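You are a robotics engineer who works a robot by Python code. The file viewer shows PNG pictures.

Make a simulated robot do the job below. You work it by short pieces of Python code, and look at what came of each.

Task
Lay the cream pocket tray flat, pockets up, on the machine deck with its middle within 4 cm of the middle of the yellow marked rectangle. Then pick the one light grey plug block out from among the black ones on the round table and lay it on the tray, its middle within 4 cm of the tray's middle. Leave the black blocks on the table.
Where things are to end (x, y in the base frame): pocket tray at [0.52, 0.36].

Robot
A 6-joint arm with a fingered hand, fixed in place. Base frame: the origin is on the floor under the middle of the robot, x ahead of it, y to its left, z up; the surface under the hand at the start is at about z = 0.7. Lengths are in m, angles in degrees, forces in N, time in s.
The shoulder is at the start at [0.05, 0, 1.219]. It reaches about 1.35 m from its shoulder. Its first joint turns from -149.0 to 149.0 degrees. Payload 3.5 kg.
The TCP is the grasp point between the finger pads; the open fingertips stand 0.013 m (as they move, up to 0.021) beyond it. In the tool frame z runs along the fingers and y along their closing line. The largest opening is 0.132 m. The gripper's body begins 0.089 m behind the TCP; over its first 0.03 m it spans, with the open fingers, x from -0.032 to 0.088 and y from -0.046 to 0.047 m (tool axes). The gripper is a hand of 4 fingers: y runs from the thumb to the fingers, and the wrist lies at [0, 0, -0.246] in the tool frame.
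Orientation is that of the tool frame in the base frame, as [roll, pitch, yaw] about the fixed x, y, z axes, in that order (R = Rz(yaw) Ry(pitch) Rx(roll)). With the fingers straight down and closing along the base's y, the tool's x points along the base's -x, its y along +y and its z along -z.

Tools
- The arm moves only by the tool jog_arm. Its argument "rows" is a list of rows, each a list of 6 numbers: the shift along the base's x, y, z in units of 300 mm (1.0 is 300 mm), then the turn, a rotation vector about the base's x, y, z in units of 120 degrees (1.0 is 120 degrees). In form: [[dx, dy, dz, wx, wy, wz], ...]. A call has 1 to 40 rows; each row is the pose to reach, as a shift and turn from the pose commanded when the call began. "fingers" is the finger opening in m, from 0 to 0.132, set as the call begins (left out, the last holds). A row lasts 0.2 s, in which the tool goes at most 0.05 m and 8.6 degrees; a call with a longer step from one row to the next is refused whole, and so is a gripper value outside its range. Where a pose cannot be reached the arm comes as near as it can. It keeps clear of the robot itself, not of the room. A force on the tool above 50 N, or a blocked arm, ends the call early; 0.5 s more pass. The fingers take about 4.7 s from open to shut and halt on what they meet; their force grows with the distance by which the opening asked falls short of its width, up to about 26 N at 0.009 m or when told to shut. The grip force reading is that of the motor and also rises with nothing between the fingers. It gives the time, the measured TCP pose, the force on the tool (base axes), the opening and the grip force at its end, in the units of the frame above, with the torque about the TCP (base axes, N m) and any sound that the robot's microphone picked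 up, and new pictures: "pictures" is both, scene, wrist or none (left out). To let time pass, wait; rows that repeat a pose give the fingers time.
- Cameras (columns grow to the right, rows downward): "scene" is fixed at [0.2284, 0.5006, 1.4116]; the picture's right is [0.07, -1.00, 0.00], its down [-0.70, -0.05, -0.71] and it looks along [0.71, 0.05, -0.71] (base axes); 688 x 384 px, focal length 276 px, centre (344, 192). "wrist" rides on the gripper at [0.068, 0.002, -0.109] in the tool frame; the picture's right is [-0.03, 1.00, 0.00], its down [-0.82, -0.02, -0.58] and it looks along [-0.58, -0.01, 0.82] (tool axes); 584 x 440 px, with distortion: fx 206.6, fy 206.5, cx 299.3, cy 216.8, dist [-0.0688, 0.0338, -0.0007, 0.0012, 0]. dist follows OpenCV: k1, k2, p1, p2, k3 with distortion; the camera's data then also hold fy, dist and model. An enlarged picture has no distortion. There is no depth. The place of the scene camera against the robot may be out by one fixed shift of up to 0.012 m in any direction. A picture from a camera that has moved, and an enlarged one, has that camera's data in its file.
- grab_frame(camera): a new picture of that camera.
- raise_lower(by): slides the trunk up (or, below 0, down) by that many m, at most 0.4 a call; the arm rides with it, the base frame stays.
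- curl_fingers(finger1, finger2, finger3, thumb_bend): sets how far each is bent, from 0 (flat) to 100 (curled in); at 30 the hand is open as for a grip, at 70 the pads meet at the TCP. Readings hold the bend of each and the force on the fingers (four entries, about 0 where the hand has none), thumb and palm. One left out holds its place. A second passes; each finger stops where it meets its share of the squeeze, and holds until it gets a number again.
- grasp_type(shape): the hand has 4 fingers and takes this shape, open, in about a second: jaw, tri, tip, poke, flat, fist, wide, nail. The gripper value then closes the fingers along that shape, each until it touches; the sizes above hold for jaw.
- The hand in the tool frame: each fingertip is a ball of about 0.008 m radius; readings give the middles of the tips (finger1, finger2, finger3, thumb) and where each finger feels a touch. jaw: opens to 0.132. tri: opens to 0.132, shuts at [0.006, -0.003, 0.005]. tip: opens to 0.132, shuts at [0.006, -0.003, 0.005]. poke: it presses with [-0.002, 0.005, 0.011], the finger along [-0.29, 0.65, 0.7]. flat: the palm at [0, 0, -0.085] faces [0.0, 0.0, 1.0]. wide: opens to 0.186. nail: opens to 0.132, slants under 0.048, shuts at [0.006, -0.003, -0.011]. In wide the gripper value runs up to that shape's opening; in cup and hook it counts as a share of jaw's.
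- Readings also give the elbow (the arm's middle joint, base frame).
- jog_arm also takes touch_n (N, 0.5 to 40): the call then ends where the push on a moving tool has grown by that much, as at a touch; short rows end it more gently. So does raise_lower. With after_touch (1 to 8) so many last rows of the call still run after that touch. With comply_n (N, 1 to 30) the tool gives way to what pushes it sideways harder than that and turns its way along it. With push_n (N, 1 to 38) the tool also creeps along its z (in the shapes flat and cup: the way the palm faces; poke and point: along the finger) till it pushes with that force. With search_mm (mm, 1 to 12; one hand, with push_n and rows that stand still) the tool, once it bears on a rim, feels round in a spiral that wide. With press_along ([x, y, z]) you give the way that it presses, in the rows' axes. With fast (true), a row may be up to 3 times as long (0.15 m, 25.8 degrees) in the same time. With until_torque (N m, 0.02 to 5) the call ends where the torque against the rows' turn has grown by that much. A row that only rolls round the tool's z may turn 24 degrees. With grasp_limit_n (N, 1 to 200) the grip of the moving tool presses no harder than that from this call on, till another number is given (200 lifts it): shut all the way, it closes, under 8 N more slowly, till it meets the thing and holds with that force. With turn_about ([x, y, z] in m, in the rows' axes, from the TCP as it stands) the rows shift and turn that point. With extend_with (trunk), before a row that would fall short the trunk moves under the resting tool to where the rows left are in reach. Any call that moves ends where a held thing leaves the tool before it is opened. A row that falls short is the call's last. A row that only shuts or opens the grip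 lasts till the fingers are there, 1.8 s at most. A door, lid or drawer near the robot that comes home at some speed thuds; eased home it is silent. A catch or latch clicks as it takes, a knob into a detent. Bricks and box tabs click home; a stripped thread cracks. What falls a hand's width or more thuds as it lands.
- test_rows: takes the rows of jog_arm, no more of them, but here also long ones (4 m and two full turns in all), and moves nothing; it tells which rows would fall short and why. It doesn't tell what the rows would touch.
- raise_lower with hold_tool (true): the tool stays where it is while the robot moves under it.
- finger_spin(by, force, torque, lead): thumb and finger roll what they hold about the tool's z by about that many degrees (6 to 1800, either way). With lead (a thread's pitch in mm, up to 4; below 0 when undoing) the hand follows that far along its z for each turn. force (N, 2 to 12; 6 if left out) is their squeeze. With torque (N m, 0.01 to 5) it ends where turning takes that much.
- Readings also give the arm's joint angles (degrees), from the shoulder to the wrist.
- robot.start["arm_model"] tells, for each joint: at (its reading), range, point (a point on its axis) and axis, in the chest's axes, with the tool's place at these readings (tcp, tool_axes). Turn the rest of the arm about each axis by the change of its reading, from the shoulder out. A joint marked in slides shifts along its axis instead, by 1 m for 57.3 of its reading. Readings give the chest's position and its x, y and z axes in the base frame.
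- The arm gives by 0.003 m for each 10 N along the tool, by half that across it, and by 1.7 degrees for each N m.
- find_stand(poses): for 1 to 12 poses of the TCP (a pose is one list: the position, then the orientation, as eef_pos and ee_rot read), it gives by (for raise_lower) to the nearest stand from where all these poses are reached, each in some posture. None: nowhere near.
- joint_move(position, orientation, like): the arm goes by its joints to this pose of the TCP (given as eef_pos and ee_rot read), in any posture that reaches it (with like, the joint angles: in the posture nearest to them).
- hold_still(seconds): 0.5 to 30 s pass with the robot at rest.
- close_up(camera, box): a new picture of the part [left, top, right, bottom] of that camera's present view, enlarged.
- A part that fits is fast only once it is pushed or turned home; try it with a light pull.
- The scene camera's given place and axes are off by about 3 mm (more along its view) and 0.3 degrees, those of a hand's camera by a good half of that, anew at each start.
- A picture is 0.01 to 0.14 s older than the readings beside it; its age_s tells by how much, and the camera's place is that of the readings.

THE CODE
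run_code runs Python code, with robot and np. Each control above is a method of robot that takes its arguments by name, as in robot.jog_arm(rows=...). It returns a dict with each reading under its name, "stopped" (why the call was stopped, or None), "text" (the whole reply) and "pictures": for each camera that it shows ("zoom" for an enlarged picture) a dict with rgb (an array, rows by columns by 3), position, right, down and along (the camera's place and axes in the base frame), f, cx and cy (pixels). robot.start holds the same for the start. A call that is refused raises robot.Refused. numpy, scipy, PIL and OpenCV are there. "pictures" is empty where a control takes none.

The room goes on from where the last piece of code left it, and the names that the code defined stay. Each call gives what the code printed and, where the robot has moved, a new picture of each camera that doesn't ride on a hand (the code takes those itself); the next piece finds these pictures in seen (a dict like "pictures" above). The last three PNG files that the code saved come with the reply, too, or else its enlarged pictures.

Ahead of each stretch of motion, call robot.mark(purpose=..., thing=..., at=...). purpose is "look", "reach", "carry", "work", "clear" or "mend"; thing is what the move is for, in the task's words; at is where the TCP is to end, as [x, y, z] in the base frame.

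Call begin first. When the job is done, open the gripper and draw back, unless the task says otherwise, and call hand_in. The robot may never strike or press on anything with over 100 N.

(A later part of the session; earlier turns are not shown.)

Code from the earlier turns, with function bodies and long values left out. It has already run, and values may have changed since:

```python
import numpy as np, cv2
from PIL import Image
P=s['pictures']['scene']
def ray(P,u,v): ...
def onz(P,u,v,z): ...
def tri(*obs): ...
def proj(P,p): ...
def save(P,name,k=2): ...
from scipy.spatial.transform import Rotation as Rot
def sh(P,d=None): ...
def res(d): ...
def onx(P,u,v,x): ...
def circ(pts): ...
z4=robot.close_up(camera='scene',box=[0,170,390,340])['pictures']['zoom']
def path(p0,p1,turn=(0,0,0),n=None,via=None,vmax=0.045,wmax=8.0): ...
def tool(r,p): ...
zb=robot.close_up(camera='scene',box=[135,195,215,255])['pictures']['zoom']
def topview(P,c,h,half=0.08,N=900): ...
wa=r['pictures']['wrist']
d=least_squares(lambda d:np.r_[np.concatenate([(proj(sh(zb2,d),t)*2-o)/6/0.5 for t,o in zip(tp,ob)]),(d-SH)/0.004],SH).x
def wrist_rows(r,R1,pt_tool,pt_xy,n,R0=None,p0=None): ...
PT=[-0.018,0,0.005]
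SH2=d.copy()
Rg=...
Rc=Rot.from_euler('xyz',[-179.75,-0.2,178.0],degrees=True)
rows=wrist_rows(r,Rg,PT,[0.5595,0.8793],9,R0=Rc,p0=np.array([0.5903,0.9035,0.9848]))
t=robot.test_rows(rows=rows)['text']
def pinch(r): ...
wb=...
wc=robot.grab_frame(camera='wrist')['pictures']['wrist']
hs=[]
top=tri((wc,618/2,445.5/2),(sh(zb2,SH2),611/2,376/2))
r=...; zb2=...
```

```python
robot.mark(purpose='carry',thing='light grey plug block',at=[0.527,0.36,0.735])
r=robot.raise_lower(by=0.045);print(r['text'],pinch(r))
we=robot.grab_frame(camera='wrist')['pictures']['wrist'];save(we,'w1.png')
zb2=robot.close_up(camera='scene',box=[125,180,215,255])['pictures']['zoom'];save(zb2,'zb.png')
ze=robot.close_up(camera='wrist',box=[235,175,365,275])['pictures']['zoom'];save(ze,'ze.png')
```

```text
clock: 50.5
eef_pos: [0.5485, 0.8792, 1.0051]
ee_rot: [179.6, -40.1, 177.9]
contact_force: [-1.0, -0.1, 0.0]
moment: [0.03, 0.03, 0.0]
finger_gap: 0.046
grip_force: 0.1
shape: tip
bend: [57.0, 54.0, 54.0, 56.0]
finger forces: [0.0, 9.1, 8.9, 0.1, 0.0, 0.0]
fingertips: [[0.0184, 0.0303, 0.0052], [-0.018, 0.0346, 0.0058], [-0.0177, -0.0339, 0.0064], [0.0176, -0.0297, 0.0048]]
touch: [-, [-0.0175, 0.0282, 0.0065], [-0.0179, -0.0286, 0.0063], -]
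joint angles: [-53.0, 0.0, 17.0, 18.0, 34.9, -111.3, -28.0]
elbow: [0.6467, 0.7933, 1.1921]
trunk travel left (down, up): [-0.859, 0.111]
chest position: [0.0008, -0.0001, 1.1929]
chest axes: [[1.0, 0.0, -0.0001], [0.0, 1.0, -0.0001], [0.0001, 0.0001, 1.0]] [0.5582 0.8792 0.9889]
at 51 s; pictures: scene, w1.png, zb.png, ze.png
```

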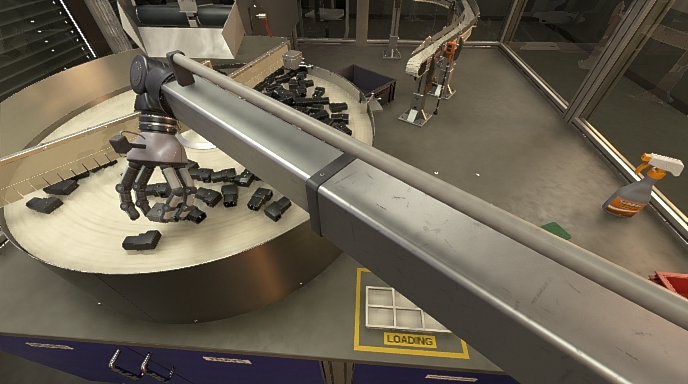

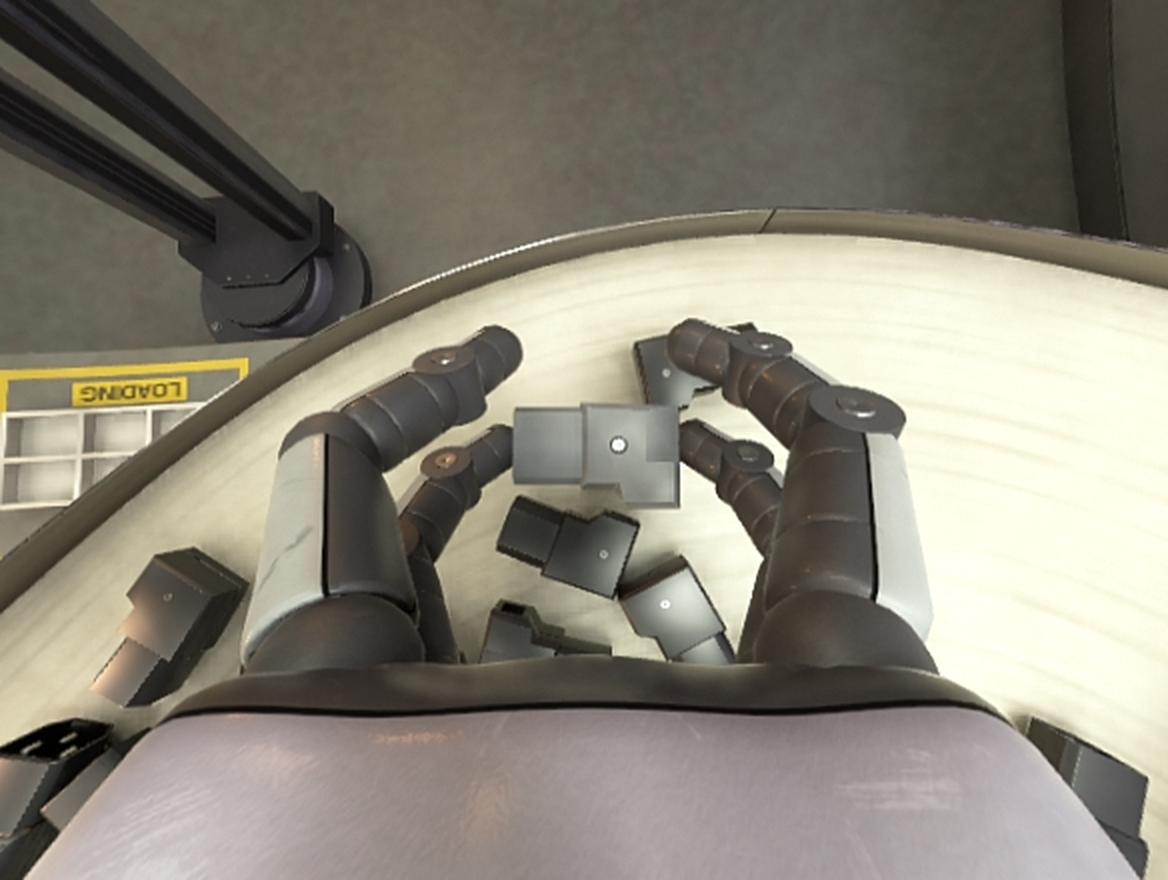

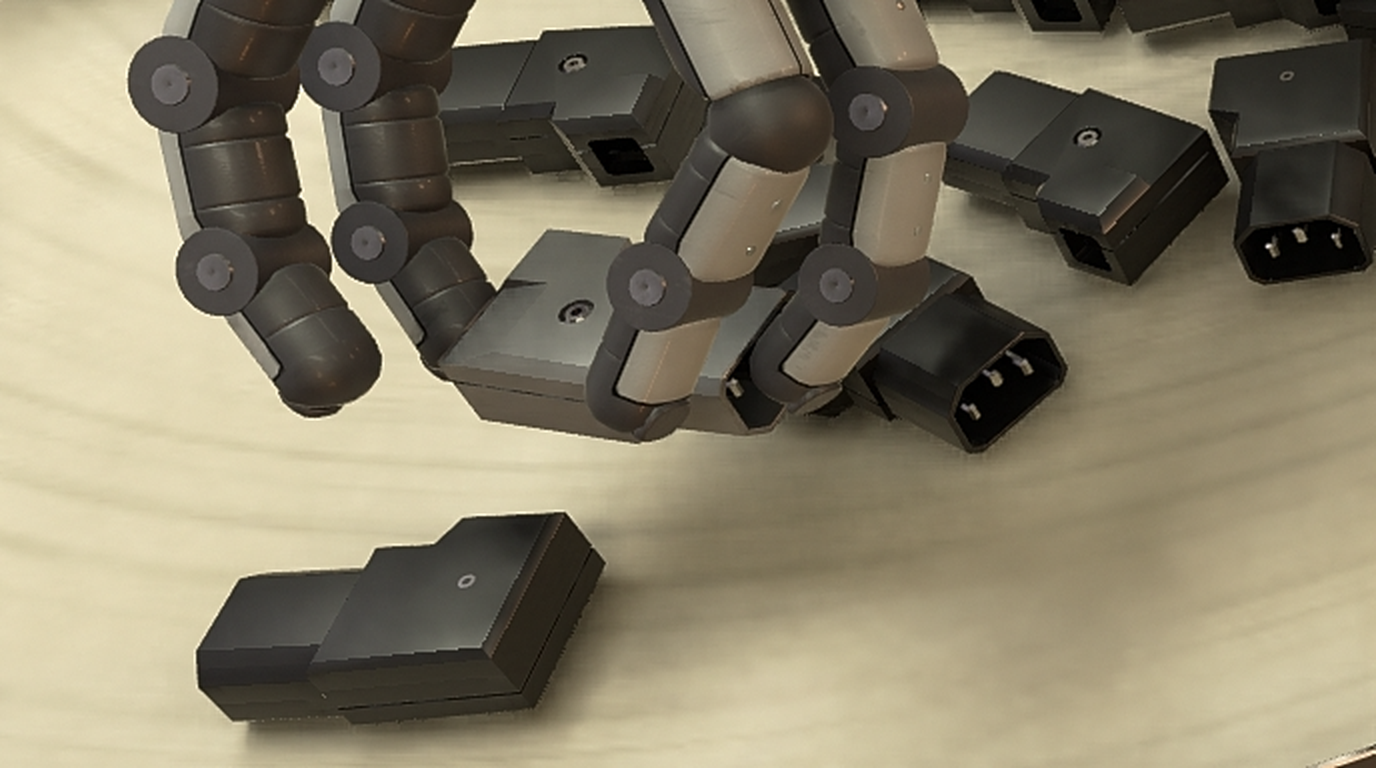

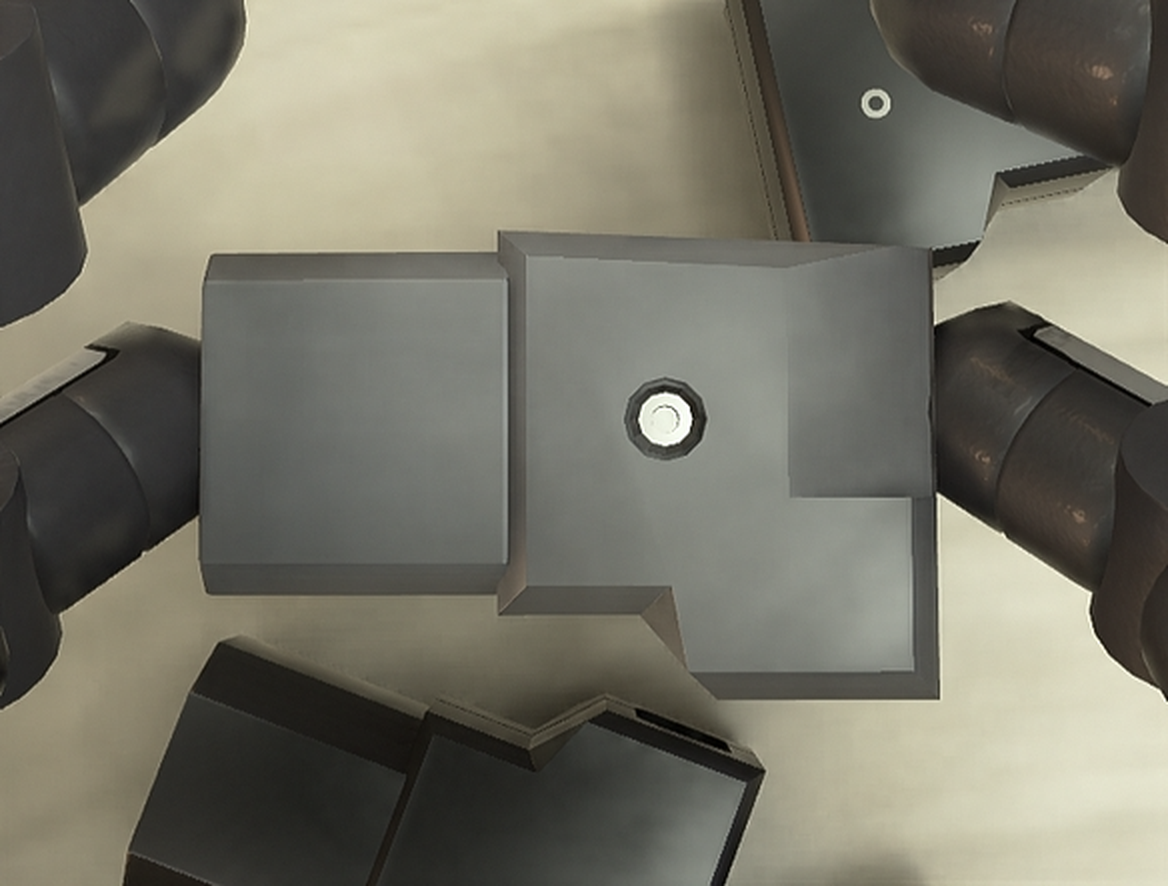

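```python
pc=pinch(r)
bb=np.array([onz(ze,a/2,b/2,pc[2]+0.008) for a,b in [(200,232),(937,232),(937,698),(200,698)]]);print(bb.mean(0)-pc,np.linalg.norm(bb[0]-bb[1]),np.linalg.norm(bb[1]-bb[2]))
e=onz(ze,500/2,594/2,pc[2]+0.008)-onz(ze,207/2,594/2,pc[2]+0.008);az=np.degrees(np.arctan2(e[1],e[0]));print(az)
R0=Rot.from_euler('xyz',r['ee_rot'],degrees=True)
R1=Rot.from_euler('z',-az,degrees=True)*R0
PT2=(np.array(r['fingertips'][1])+r['fingertips'][2])/2
tgt=[0.4955,0.3625]
rows=wrist_rows(r,R1,PT2,tgt,26)
A=np.array(rows);print(np.linalg.norm(np.diff(A[:,:3],axis=0),axis=1).max()*0.3,np.abs(A[:,2]).max())
t=robot.test_rows(rows=rows)['text'];print(t)
robot.mark(purpose='carry',thing='light grey plug block',at=(np.r_[tgt,0.721]-R1.apply(PT2)).tolist())
if t.startswith('every'):
    r=robot.jog_arm(rows=rows,pictures='wrist');print(r['text'],pinch(r))
    wf=r['pictures']['wrist'];save(wf,'w1.png')
    zf=robot.close_up(camera='wrist',box=[220,150,380,310])['pictures']['zoom']
    im,f=topview(zf,[0.52,0.36],0.712,half=0.12)
    for t_ in np.array(r['eef_pos'])+Rot.from_euler('xyz',r['ee_rot'],degrees=True).apply(r['fingertips'])[1:3]: cv2.circle(im,f(*t_[:2]),30,(255,0,0),2)
    Image.fromarray(im).save('top.png')
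```

```text
[ 0.0031 -0.0017  0.008 ] 0.05667978454779175 0.03533819623526754
86.53403990650325
0.0316908956075895 7.401486830834377e-16
every row is in reach
fingertips at the last pose, as now bent (base frame): [[0.524, 0.39, 1.013], [0.529, 0.363, 0.99], [0.461, 0.362, 0.989], [0.465, 0.389, 1.013]]
clock: 56.1
eef_pos: [0.4947, 0.373, 1.0047]
ee_rot: [-179.9, -39.9, 91.0]
contact_force: [0.1, 0.2, -0.2]
moment: [-0.01, 0.02, -0.04]
finger_gap: 0.0457
grip_force: 0.0
shape: tip
bend: [57.0, 55.0, 55.0, 56.0]
finger forces: [0.0, 21.3, 21.3, 0.0, 0.1, 0.0]
fingertips: [[0.0184, 0.0303, 0.0052], [-0.0182, 0.0335, 0.0043], [-0.0181, -0.0329, 0.0048], [0.0176, -0.0297, 0.0048]]
touch: [-, [-0.0174, 0.029, 0.0067], [-0.0176, -0.0279, 0.0042], -]
joint angles: [-25.6, 0.0, 0.1, 0.9, 37.3, -74.7, 19.3]
elbow: [0.4075, 0.1721, 1.1983]
joints allow a turn about the tool's z of: [150.0, -190.0]
trunk travel left (down, up): [-0.859, 0.111]
chest position: [-0.0006, 0.0, 1.1951]
chest axes: [[1.0, 0.0, -0.0001], [0.0, 1.0, 0.0], [0.0001, 0.0, 1.0]] [0.4952 0.362  0.9896]
at 56 s; pictures: scene, w1.png, top.png
```

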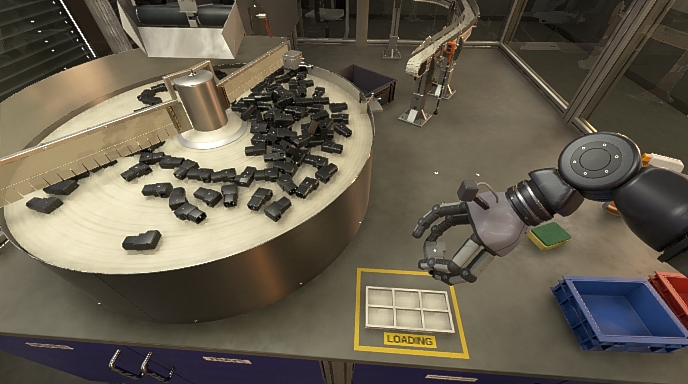

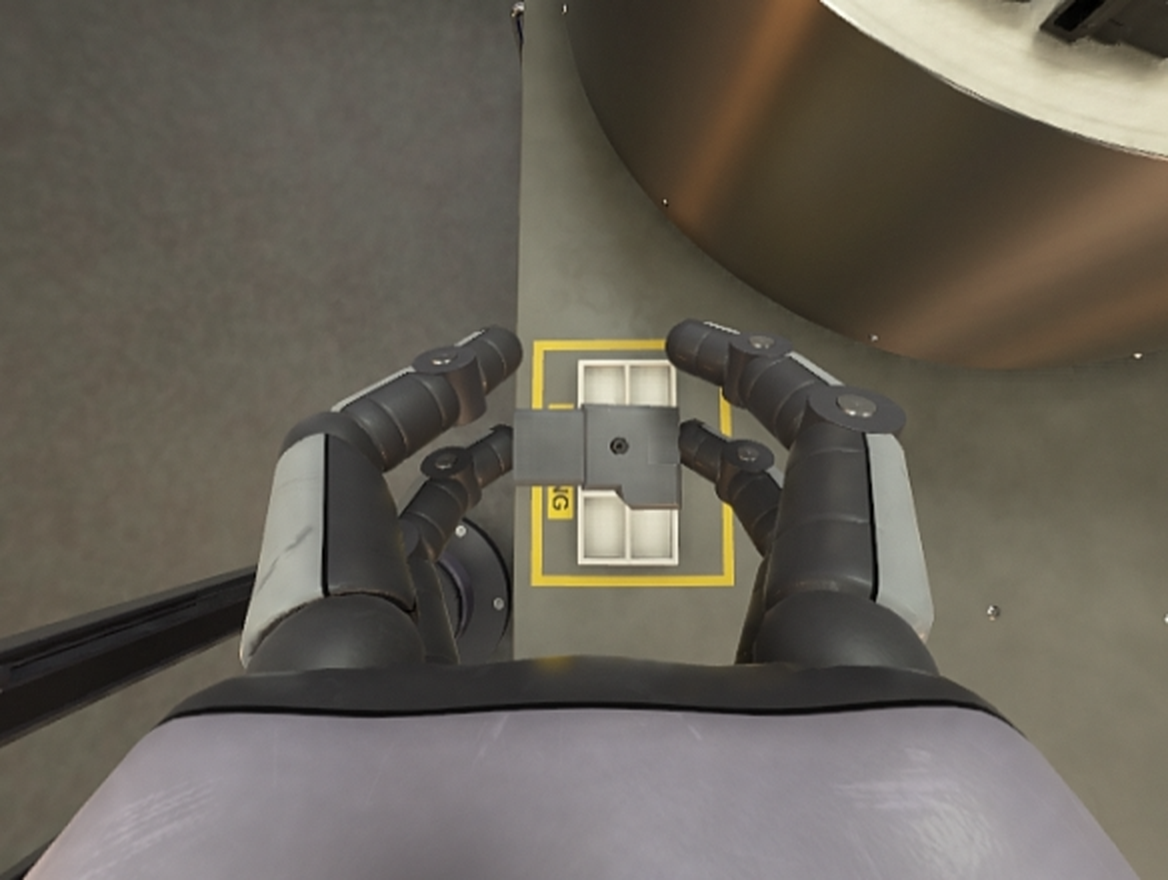

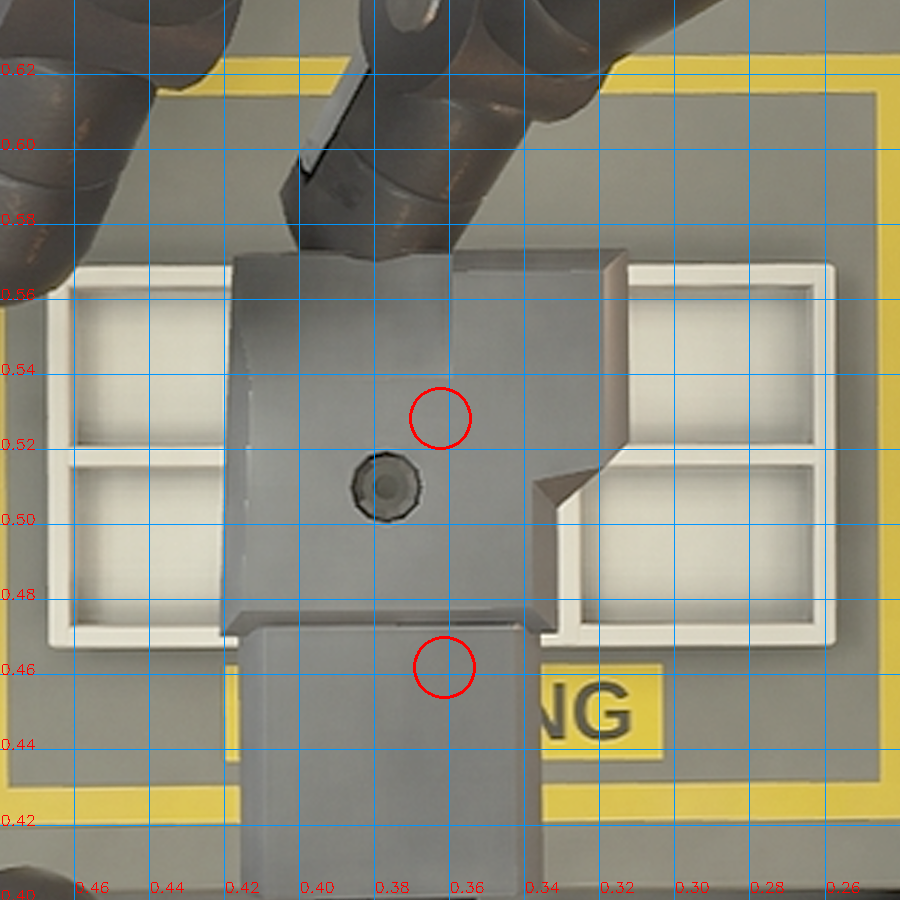

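```python
r=robot.raise_lower(by=0.740-pinch(r)[2]);print(r['text'],pinch(r))
if not r['stopped'] and min(r['finger forces'][1:3])>3:
    r=robot.raise_lower(by=0.7195-pinch(r)[2],touch_n=2.5);print(r['text'],pinch(r))
wg=robot.grab_frame(camera='wrist')['pictures']['wrist'];save(wg,'w1.png')
zr2=robot.close_up(camera='scene',box=[355,275,470,350])['pictures']['zoom'];save(zr2,'zr.png')
```

```text
clock: 59.3
eef_pos: [0.495, 0.3728, 0.7557]
ee_rot: [-179.8, -40.0, 91.1]
contact_force: [0.4, -0.2, 0.0]
moment: [0.04, 0.01, -0.03]
finger_gap: 0.0457
grip_force: 0.0
shape: tip
bend: [57.0, 55.0, 55.0, 56.0]
finger forces: [0.1, 21.4, 21.3, 0.0, 0.0, 0.0]
fingertips: [[0.0184, 0.0303, 0.0052], [-0.0182, 0.0335, 0.0043], [-0.0181, -0.0329, 0.0048], [0.0176, -0.0297, 0.0048]]
touch: [-, [-0.0183, 0.0288, 0.0057], [-0.0178, -0.0279, 0.0046], -]
joint angles: [-25.6, 0.0, 0.1, 0.9, 37.4, -74.7, 19.2]
elbow: [0.41, 0.1715, 0.9417]
trunk travel left (down, up): [-0.61, 0.36]
chest position: [0.0003, 0.0012, 0.9453]
chest axes: [[1.0, 0.0, 0.0], [0.0, 1.0, 0.0], [0.0, 0.0, 1.0]] [0.4955 0.3618 0.7405]
clock: 61.0
eef_pos: [0.4938, 0.374, 0.7421]
ee_rot: [-179.9, -39.9, 91.2]
contact_force: [-0.9, -0.3, 0.4]
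moment: [-0.02, 0.02, 0.01]
finger_gap: 0.0458
grip_force: 0.1
shape: tip
bend: [57.0, 55.0, 55.0, 56.0]
finger forces: [0.1, 23.1, 23.2, 0.0, 0.0, 0.0]
fingertips: [[0.0184, 0.0303, 0.0052], [-0.0182, 0.0335, 0.0043], [-0.0181, -0.0329, 0.0048], [0.0176, -0.0297, 0.0048]]
touch: [-, [-0.018, 0.028, 0.0047], [-0.0181, -0.0292, 0.0048], -]
joint angles: [-25.6, 0.0, 0.1, 0.9, 37.3, -74.7, 19.3]
elbow: [0.4097, 0.1698, 0.9316]
trunk travel left (down, up): [-0.596, 0.374]
chest position: [-0.002, 0.0001, 0.9302]
chest axes: [[1.0, 0.0, 0.0001], [0.0, 1.0, 0.0], [-0.0001, 0.0, 1.0]]
stopped: the force on the tool changed by as much as was asked; the commanded pose is now the measured one [0.4943 0.363  0.727 ]
at 61 s; pictures: scene, w1.png, zr.png
```

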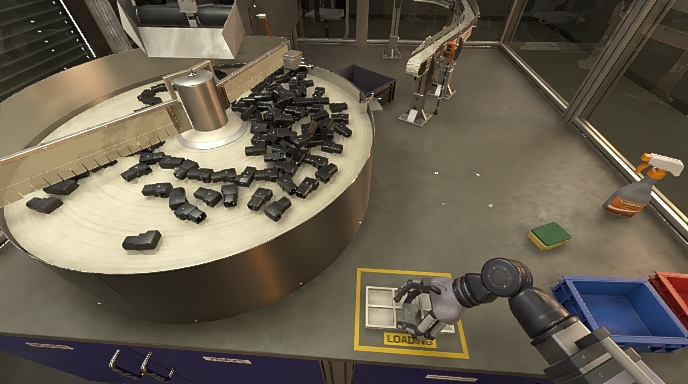

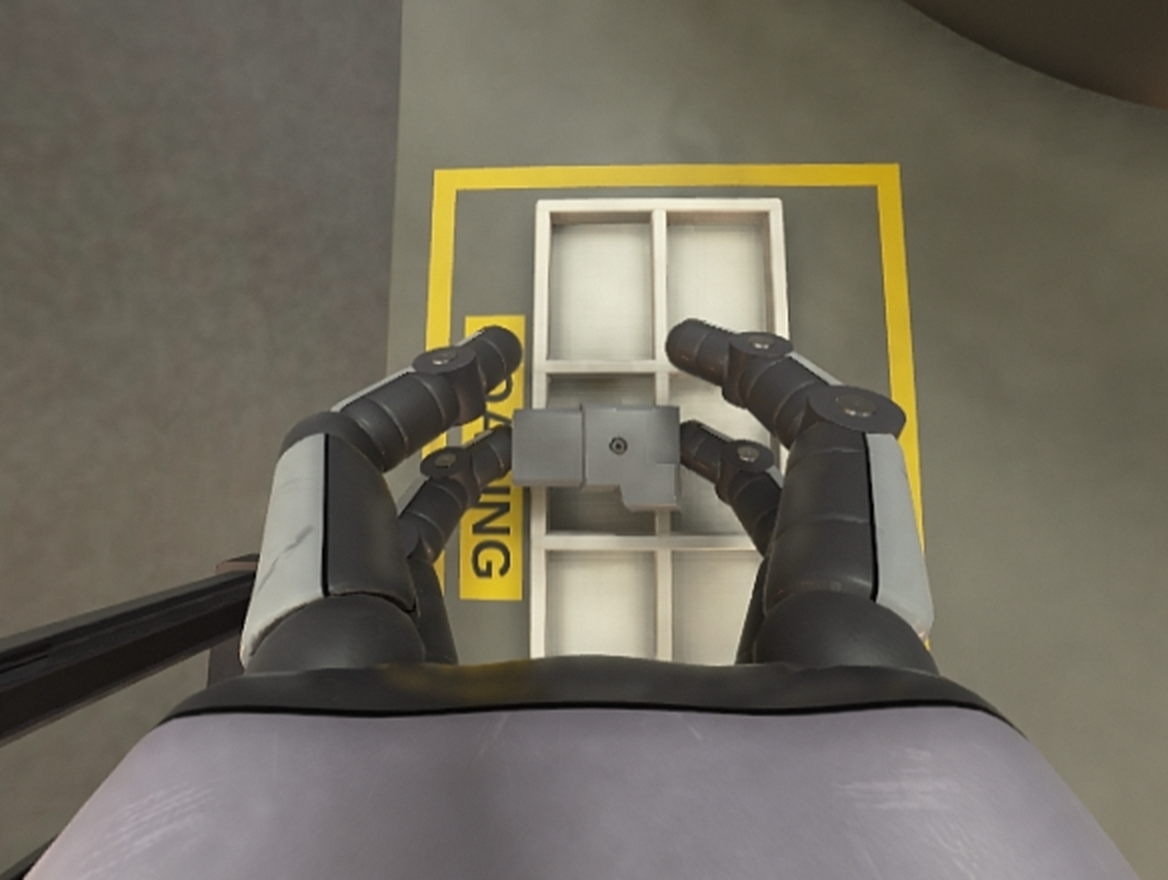

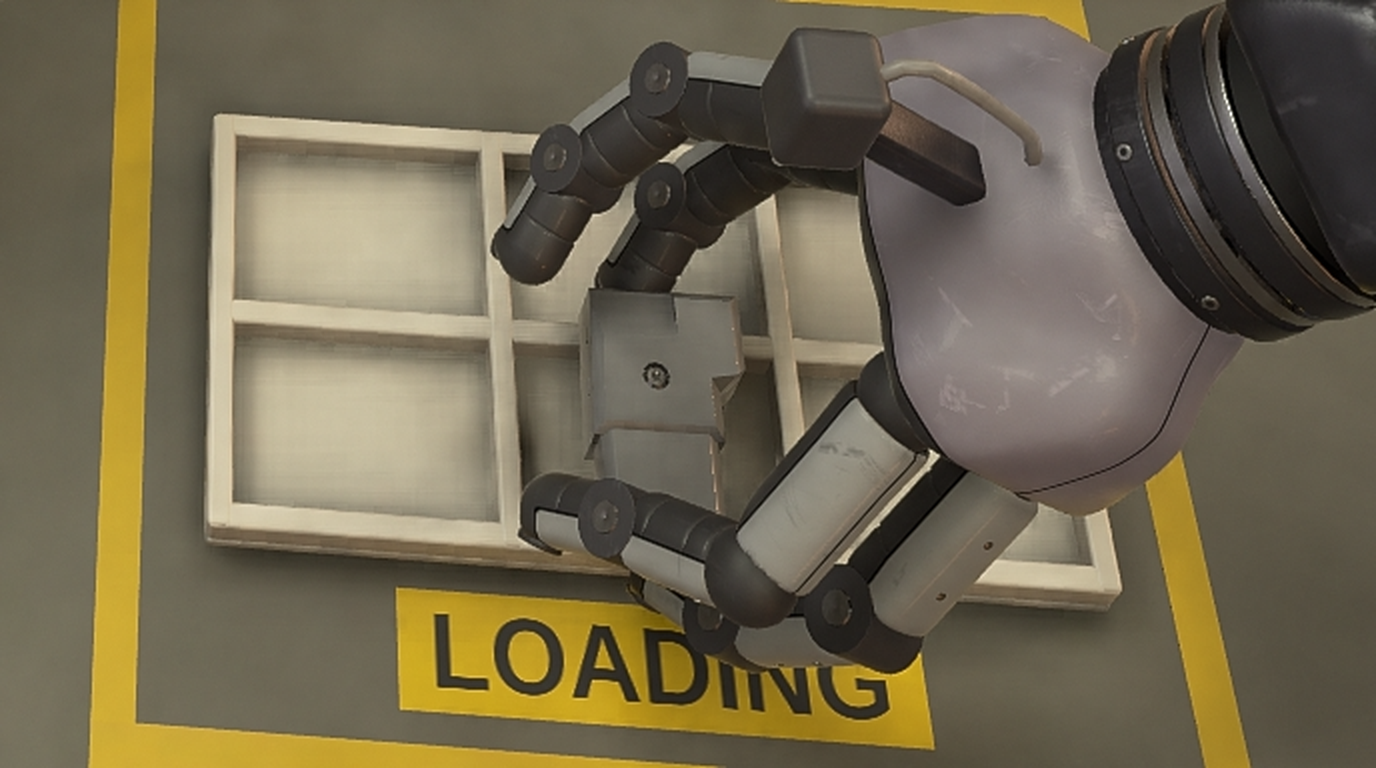

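```python
print('screw',tri((wg,618/2,445.5/2),(sh(zr2),656/2,376/2)))
for a,b in [((537,200),(206,526)),((781,198),(214,114)),((662,366),(500,329)),((663,542),(782,349))]: print(tri((wg,a[0]/2,a[1]/2),(sh(zr2),b[0]/2,b[1]/2)))
print([robot.grab_frame(camera='wrist')['text'] for _ in range(1)])
zz=robot.close_up(camera='scene',box=[392,296,428,332])['pictures']['zoom'];save(zz,'zr.png')
```

```text
screw (array([0.4995, 0.3621, 0.731 ]), [0.0018357118110106819, 0.001835711811010703])
(array([0.4661, 0.4657, 0.7101]), [0.001923150142792393, 0.0019231501427922565])
(array([0.566 , 0.4646, 0.7138]), [0.001184038729071081, 0.0011840387290712932])
(array([0.5168, 0.3946, 0.7115]), [0.0018055948634327031, 0.0018055948634326242])
(array([0.5188, 0.3251, 0.7041]), [0.0016362779098066966, 0.0016362779098065814])
['taken']
at 61 s; pictures: zr.png
```

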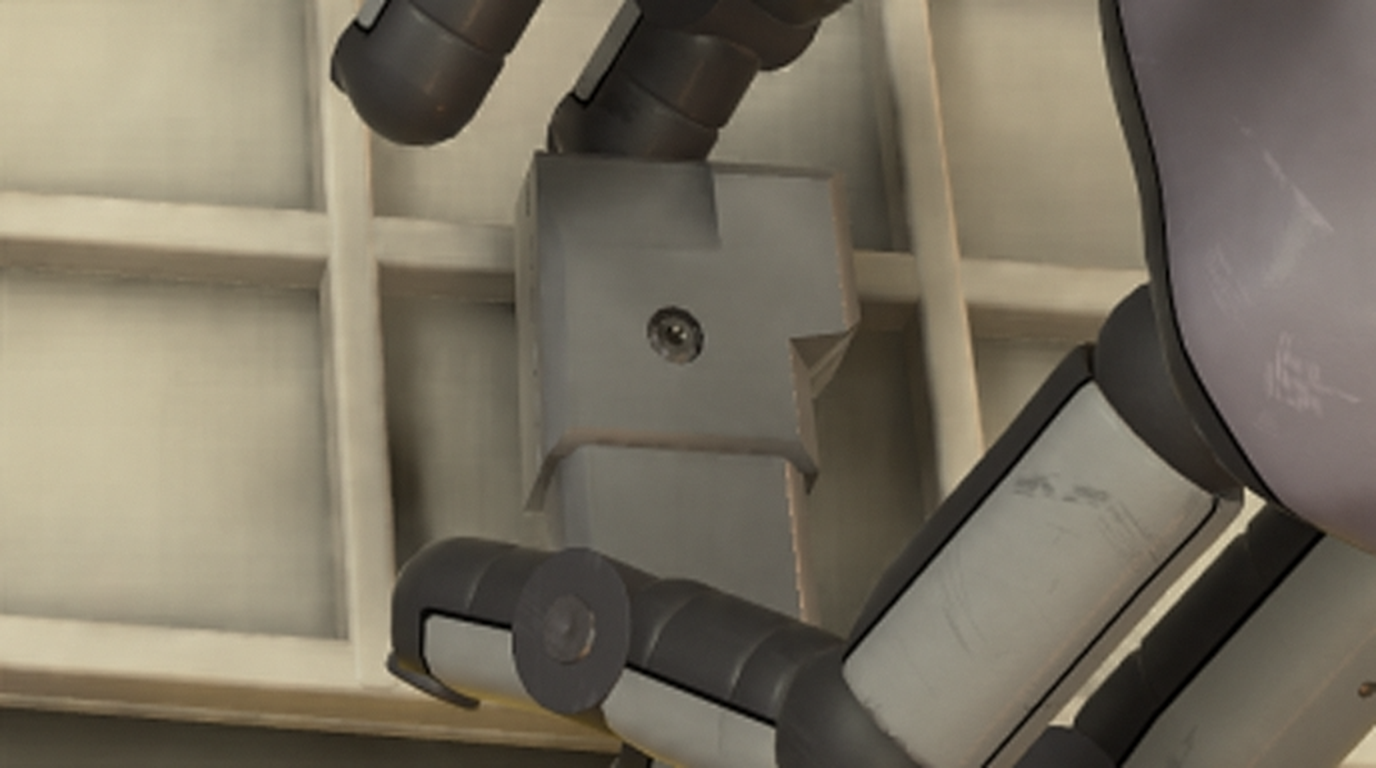

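```python
robot.mark(purpose='clear',thing='light grey plug block',at=[0.494,0.374,0.892])
r=robot.jog_arm(rows=[[0]*6],fingers=0.082);print(r['text'])
if max(r['finger forces'])<0.5:
    r=robot.raise_lower(by=0.15);print(r['text'])
wh=robot.grab_frame(camera='wrist')['pictures']['wrist']
zf=robot.close_up(camera='wrist',box=[200,120,420,340])['pictures']['zoom']
im,f=topview(zf,[0.52,0.36],0.712,half=0.14);Image.fromarray(im).save('top.png')
zr2=robot.close_up(camera='scene',box=[345,260,480,365])['pictures']['zoom'];save(zr2,'zr.png')
Pe=robot.grab_frame(camera='scene')['pictures']['scene']
Image.fromarray(np.vstack([P['rgb'],Pe['rgb'],np.clip(3*np.abs(P['rgb'].astype(int)-Pe['rgb']),0,255).astype(np.uint8)])).save('diff.png')
```

```text
clock: 63.2
eef_pos: [0.4939, 0.374, 0.7422]
ee_rot: [-179.7, -40.0, 91.1]
contact_force: [-0.4, -0.3, -0.3]
mean force: [0.01, 0.14, -0.32]
moment: [-0.01, -0.03, -0.03]
finger_gap: 0.0819
grip_force: 0.1
shape: tip
bend: [45.0, 46.0, 45.0, 46.0]
finger forces: [0.0, 0.0, 0.0, 0.0, 0.1, 0.0]
fingertips: [[0.0179, 0.0492, 0.0066], [-0.0179, 0.0476, 0.0047], [-0.0178, -0.0489, 0.006], [0.018, -0.0485, 0.0051]]
joint angles: [-25.6, 0.0, 0.1, 0.9, 37.4, -74.7, 19.3]
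elbow: [0.4097, 0.1698, 0.9316]
joints allow a turn about the tool's z of: [150.0, -190.0]
trunk travel left (down, up): [-0.596, 0.374]
chest position: [-0.0019, 0.0001, 0.9302]
chest axes: [[1.0, 0.0, 0.0], [0.0, 1.0, 0.0], [0.0, 0.0, 1.0]]
clock: 65.4
eef_pos: [0.4951, 0.3743, 0.8909]
ee_rot: [-179.8, -39.9, 91.1]
contact_force: [-0.1, 0.0, -0.8]
moment: [0.0, -0.01, -0.01]
finger_gap: 0.0822
grip_force: 0.0
shape: tip
bend: [45.0, 45.0, 45.0, 45.0]
finger forces: [0.1, 0.0, 0.0, 0.0, 0.0, 0.0]
fingertips: [[0.0179, 0.0492, 0.0066], [-0.0173, 0.0494, 0.0048], [-0.0178, -0.0489, 0.006], [0.018, -0.0485, 0.0051]]
joint angles: [-25.7, 0.0, 0.2, 0.8, 37.3, -74.7, 19.3]
elbow: [0.4077, 0.171, 1.0831]
trunk travel left (down, up): [-0.746, 0.224]
chest position: [-0.0002, 0.0012, 1.0815]
chest axes: [[1.0, 0.0, 0.0], [0.0, 1.0, 0.0], [0.0, 0.0, 1.0]]
at 65 s; pictures: scene, top.png, zr.png, diff.png
```

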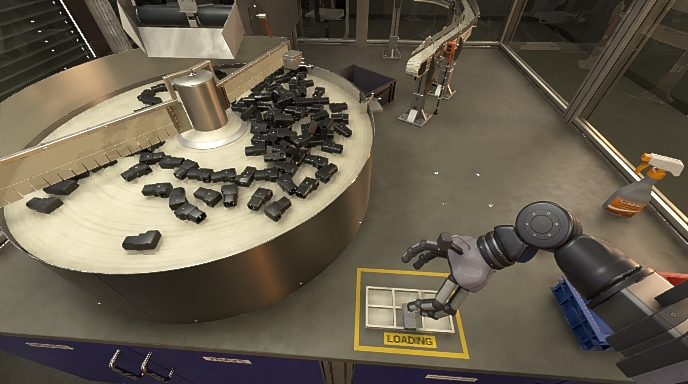

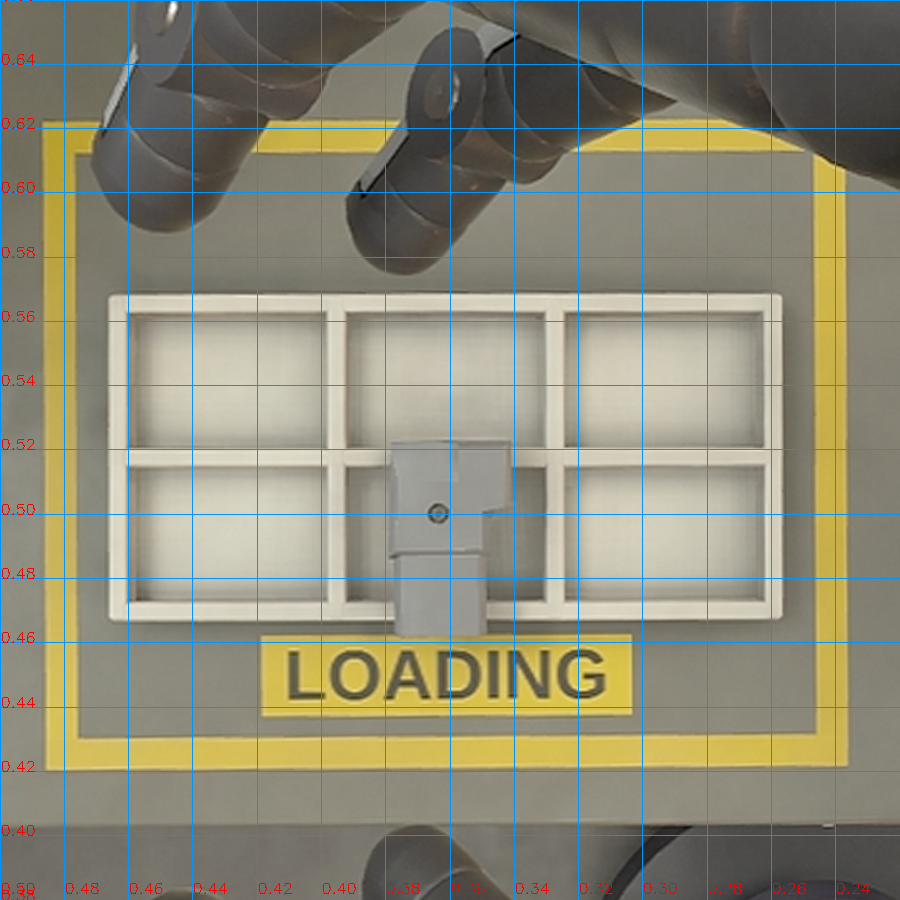

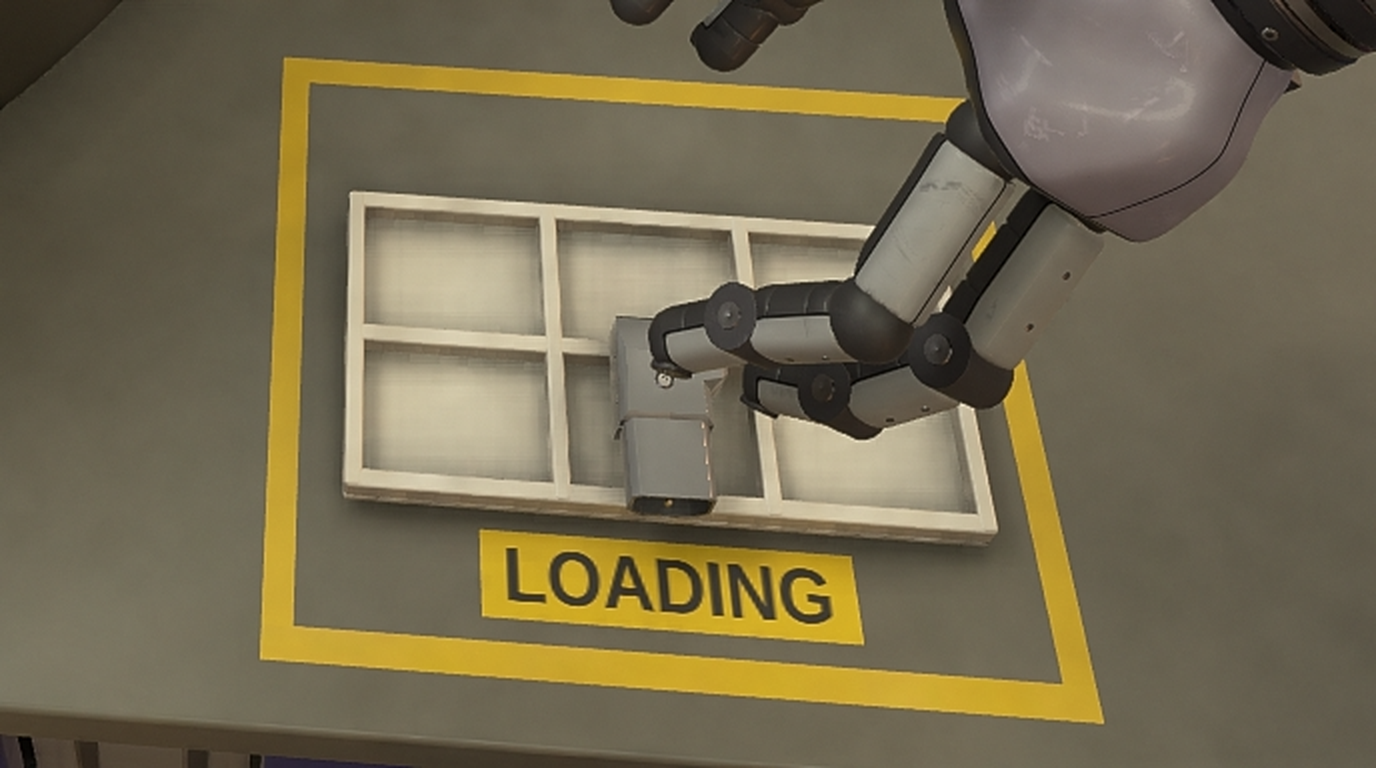

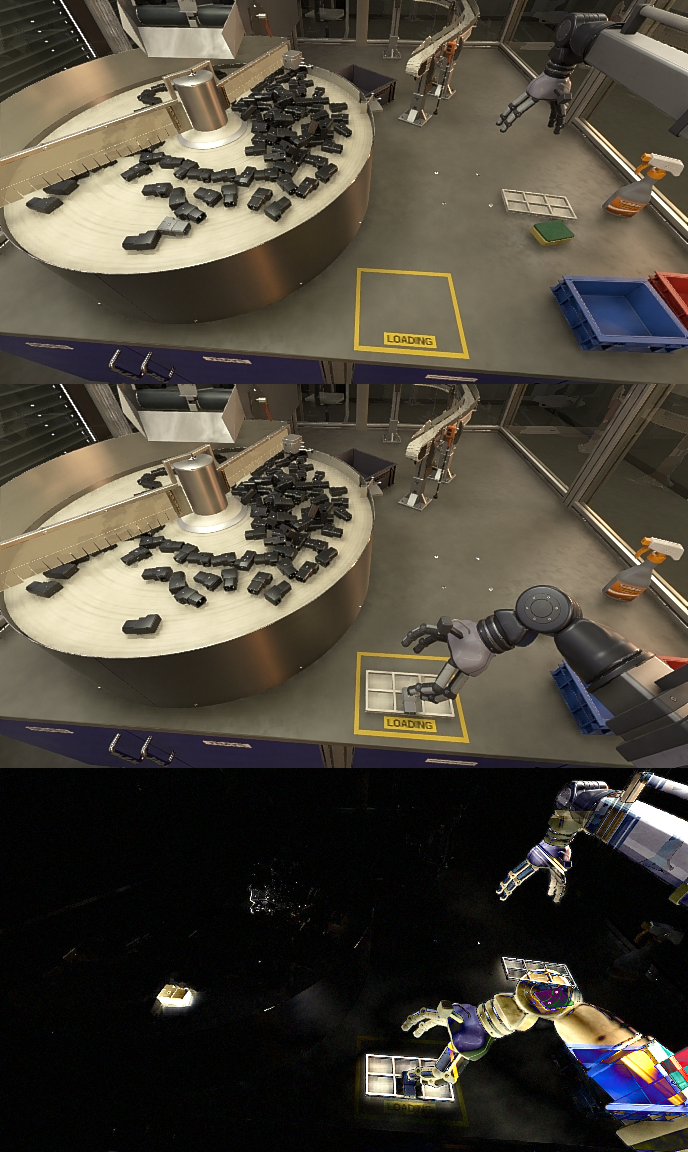

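```python
import time
a=robot.close_up(camera='wrist',box=[260,190,340,260])['pictures']['zoom']['rgb']
time.sleep(2.5)
b=robot.close_up(camera='wrist',box=[260,190,340,260])['pictures']['zoom']['rgb']
Image.fromarray(np.hstack([a,b,np.clip(4*np.abs(a.astype(int)-b),0,255).astype(np.uint8)])).save('diff.png')
```

```text
at 65 s; pictures: diff.png
```

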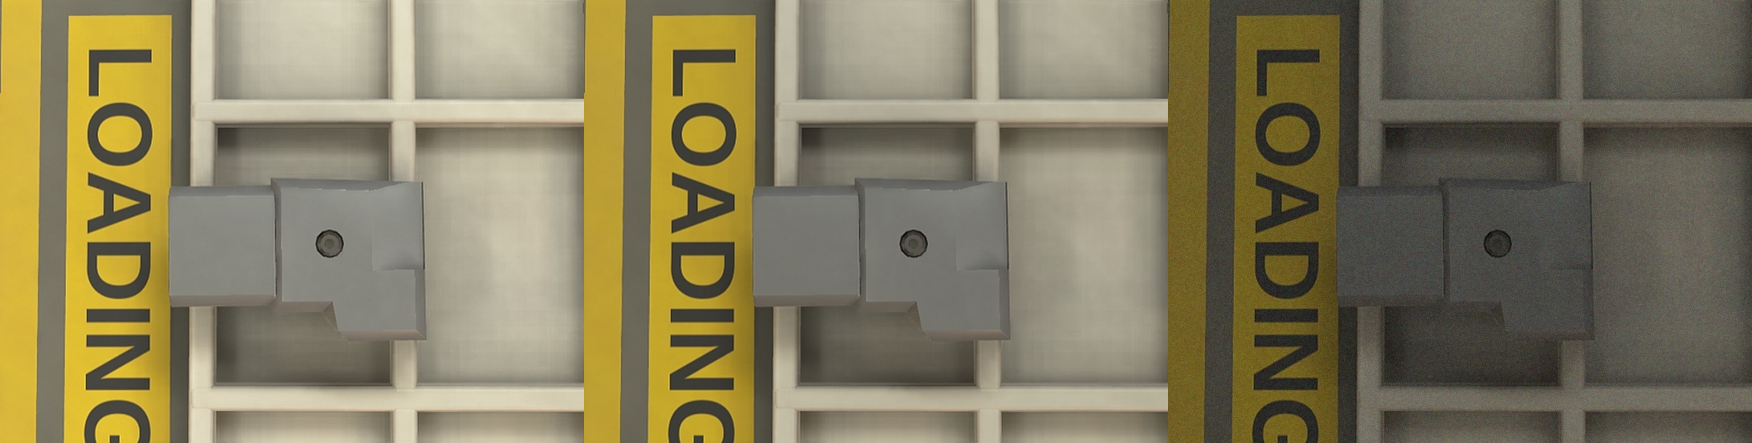

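Request:
hand_in()

```text
Handed in.
```

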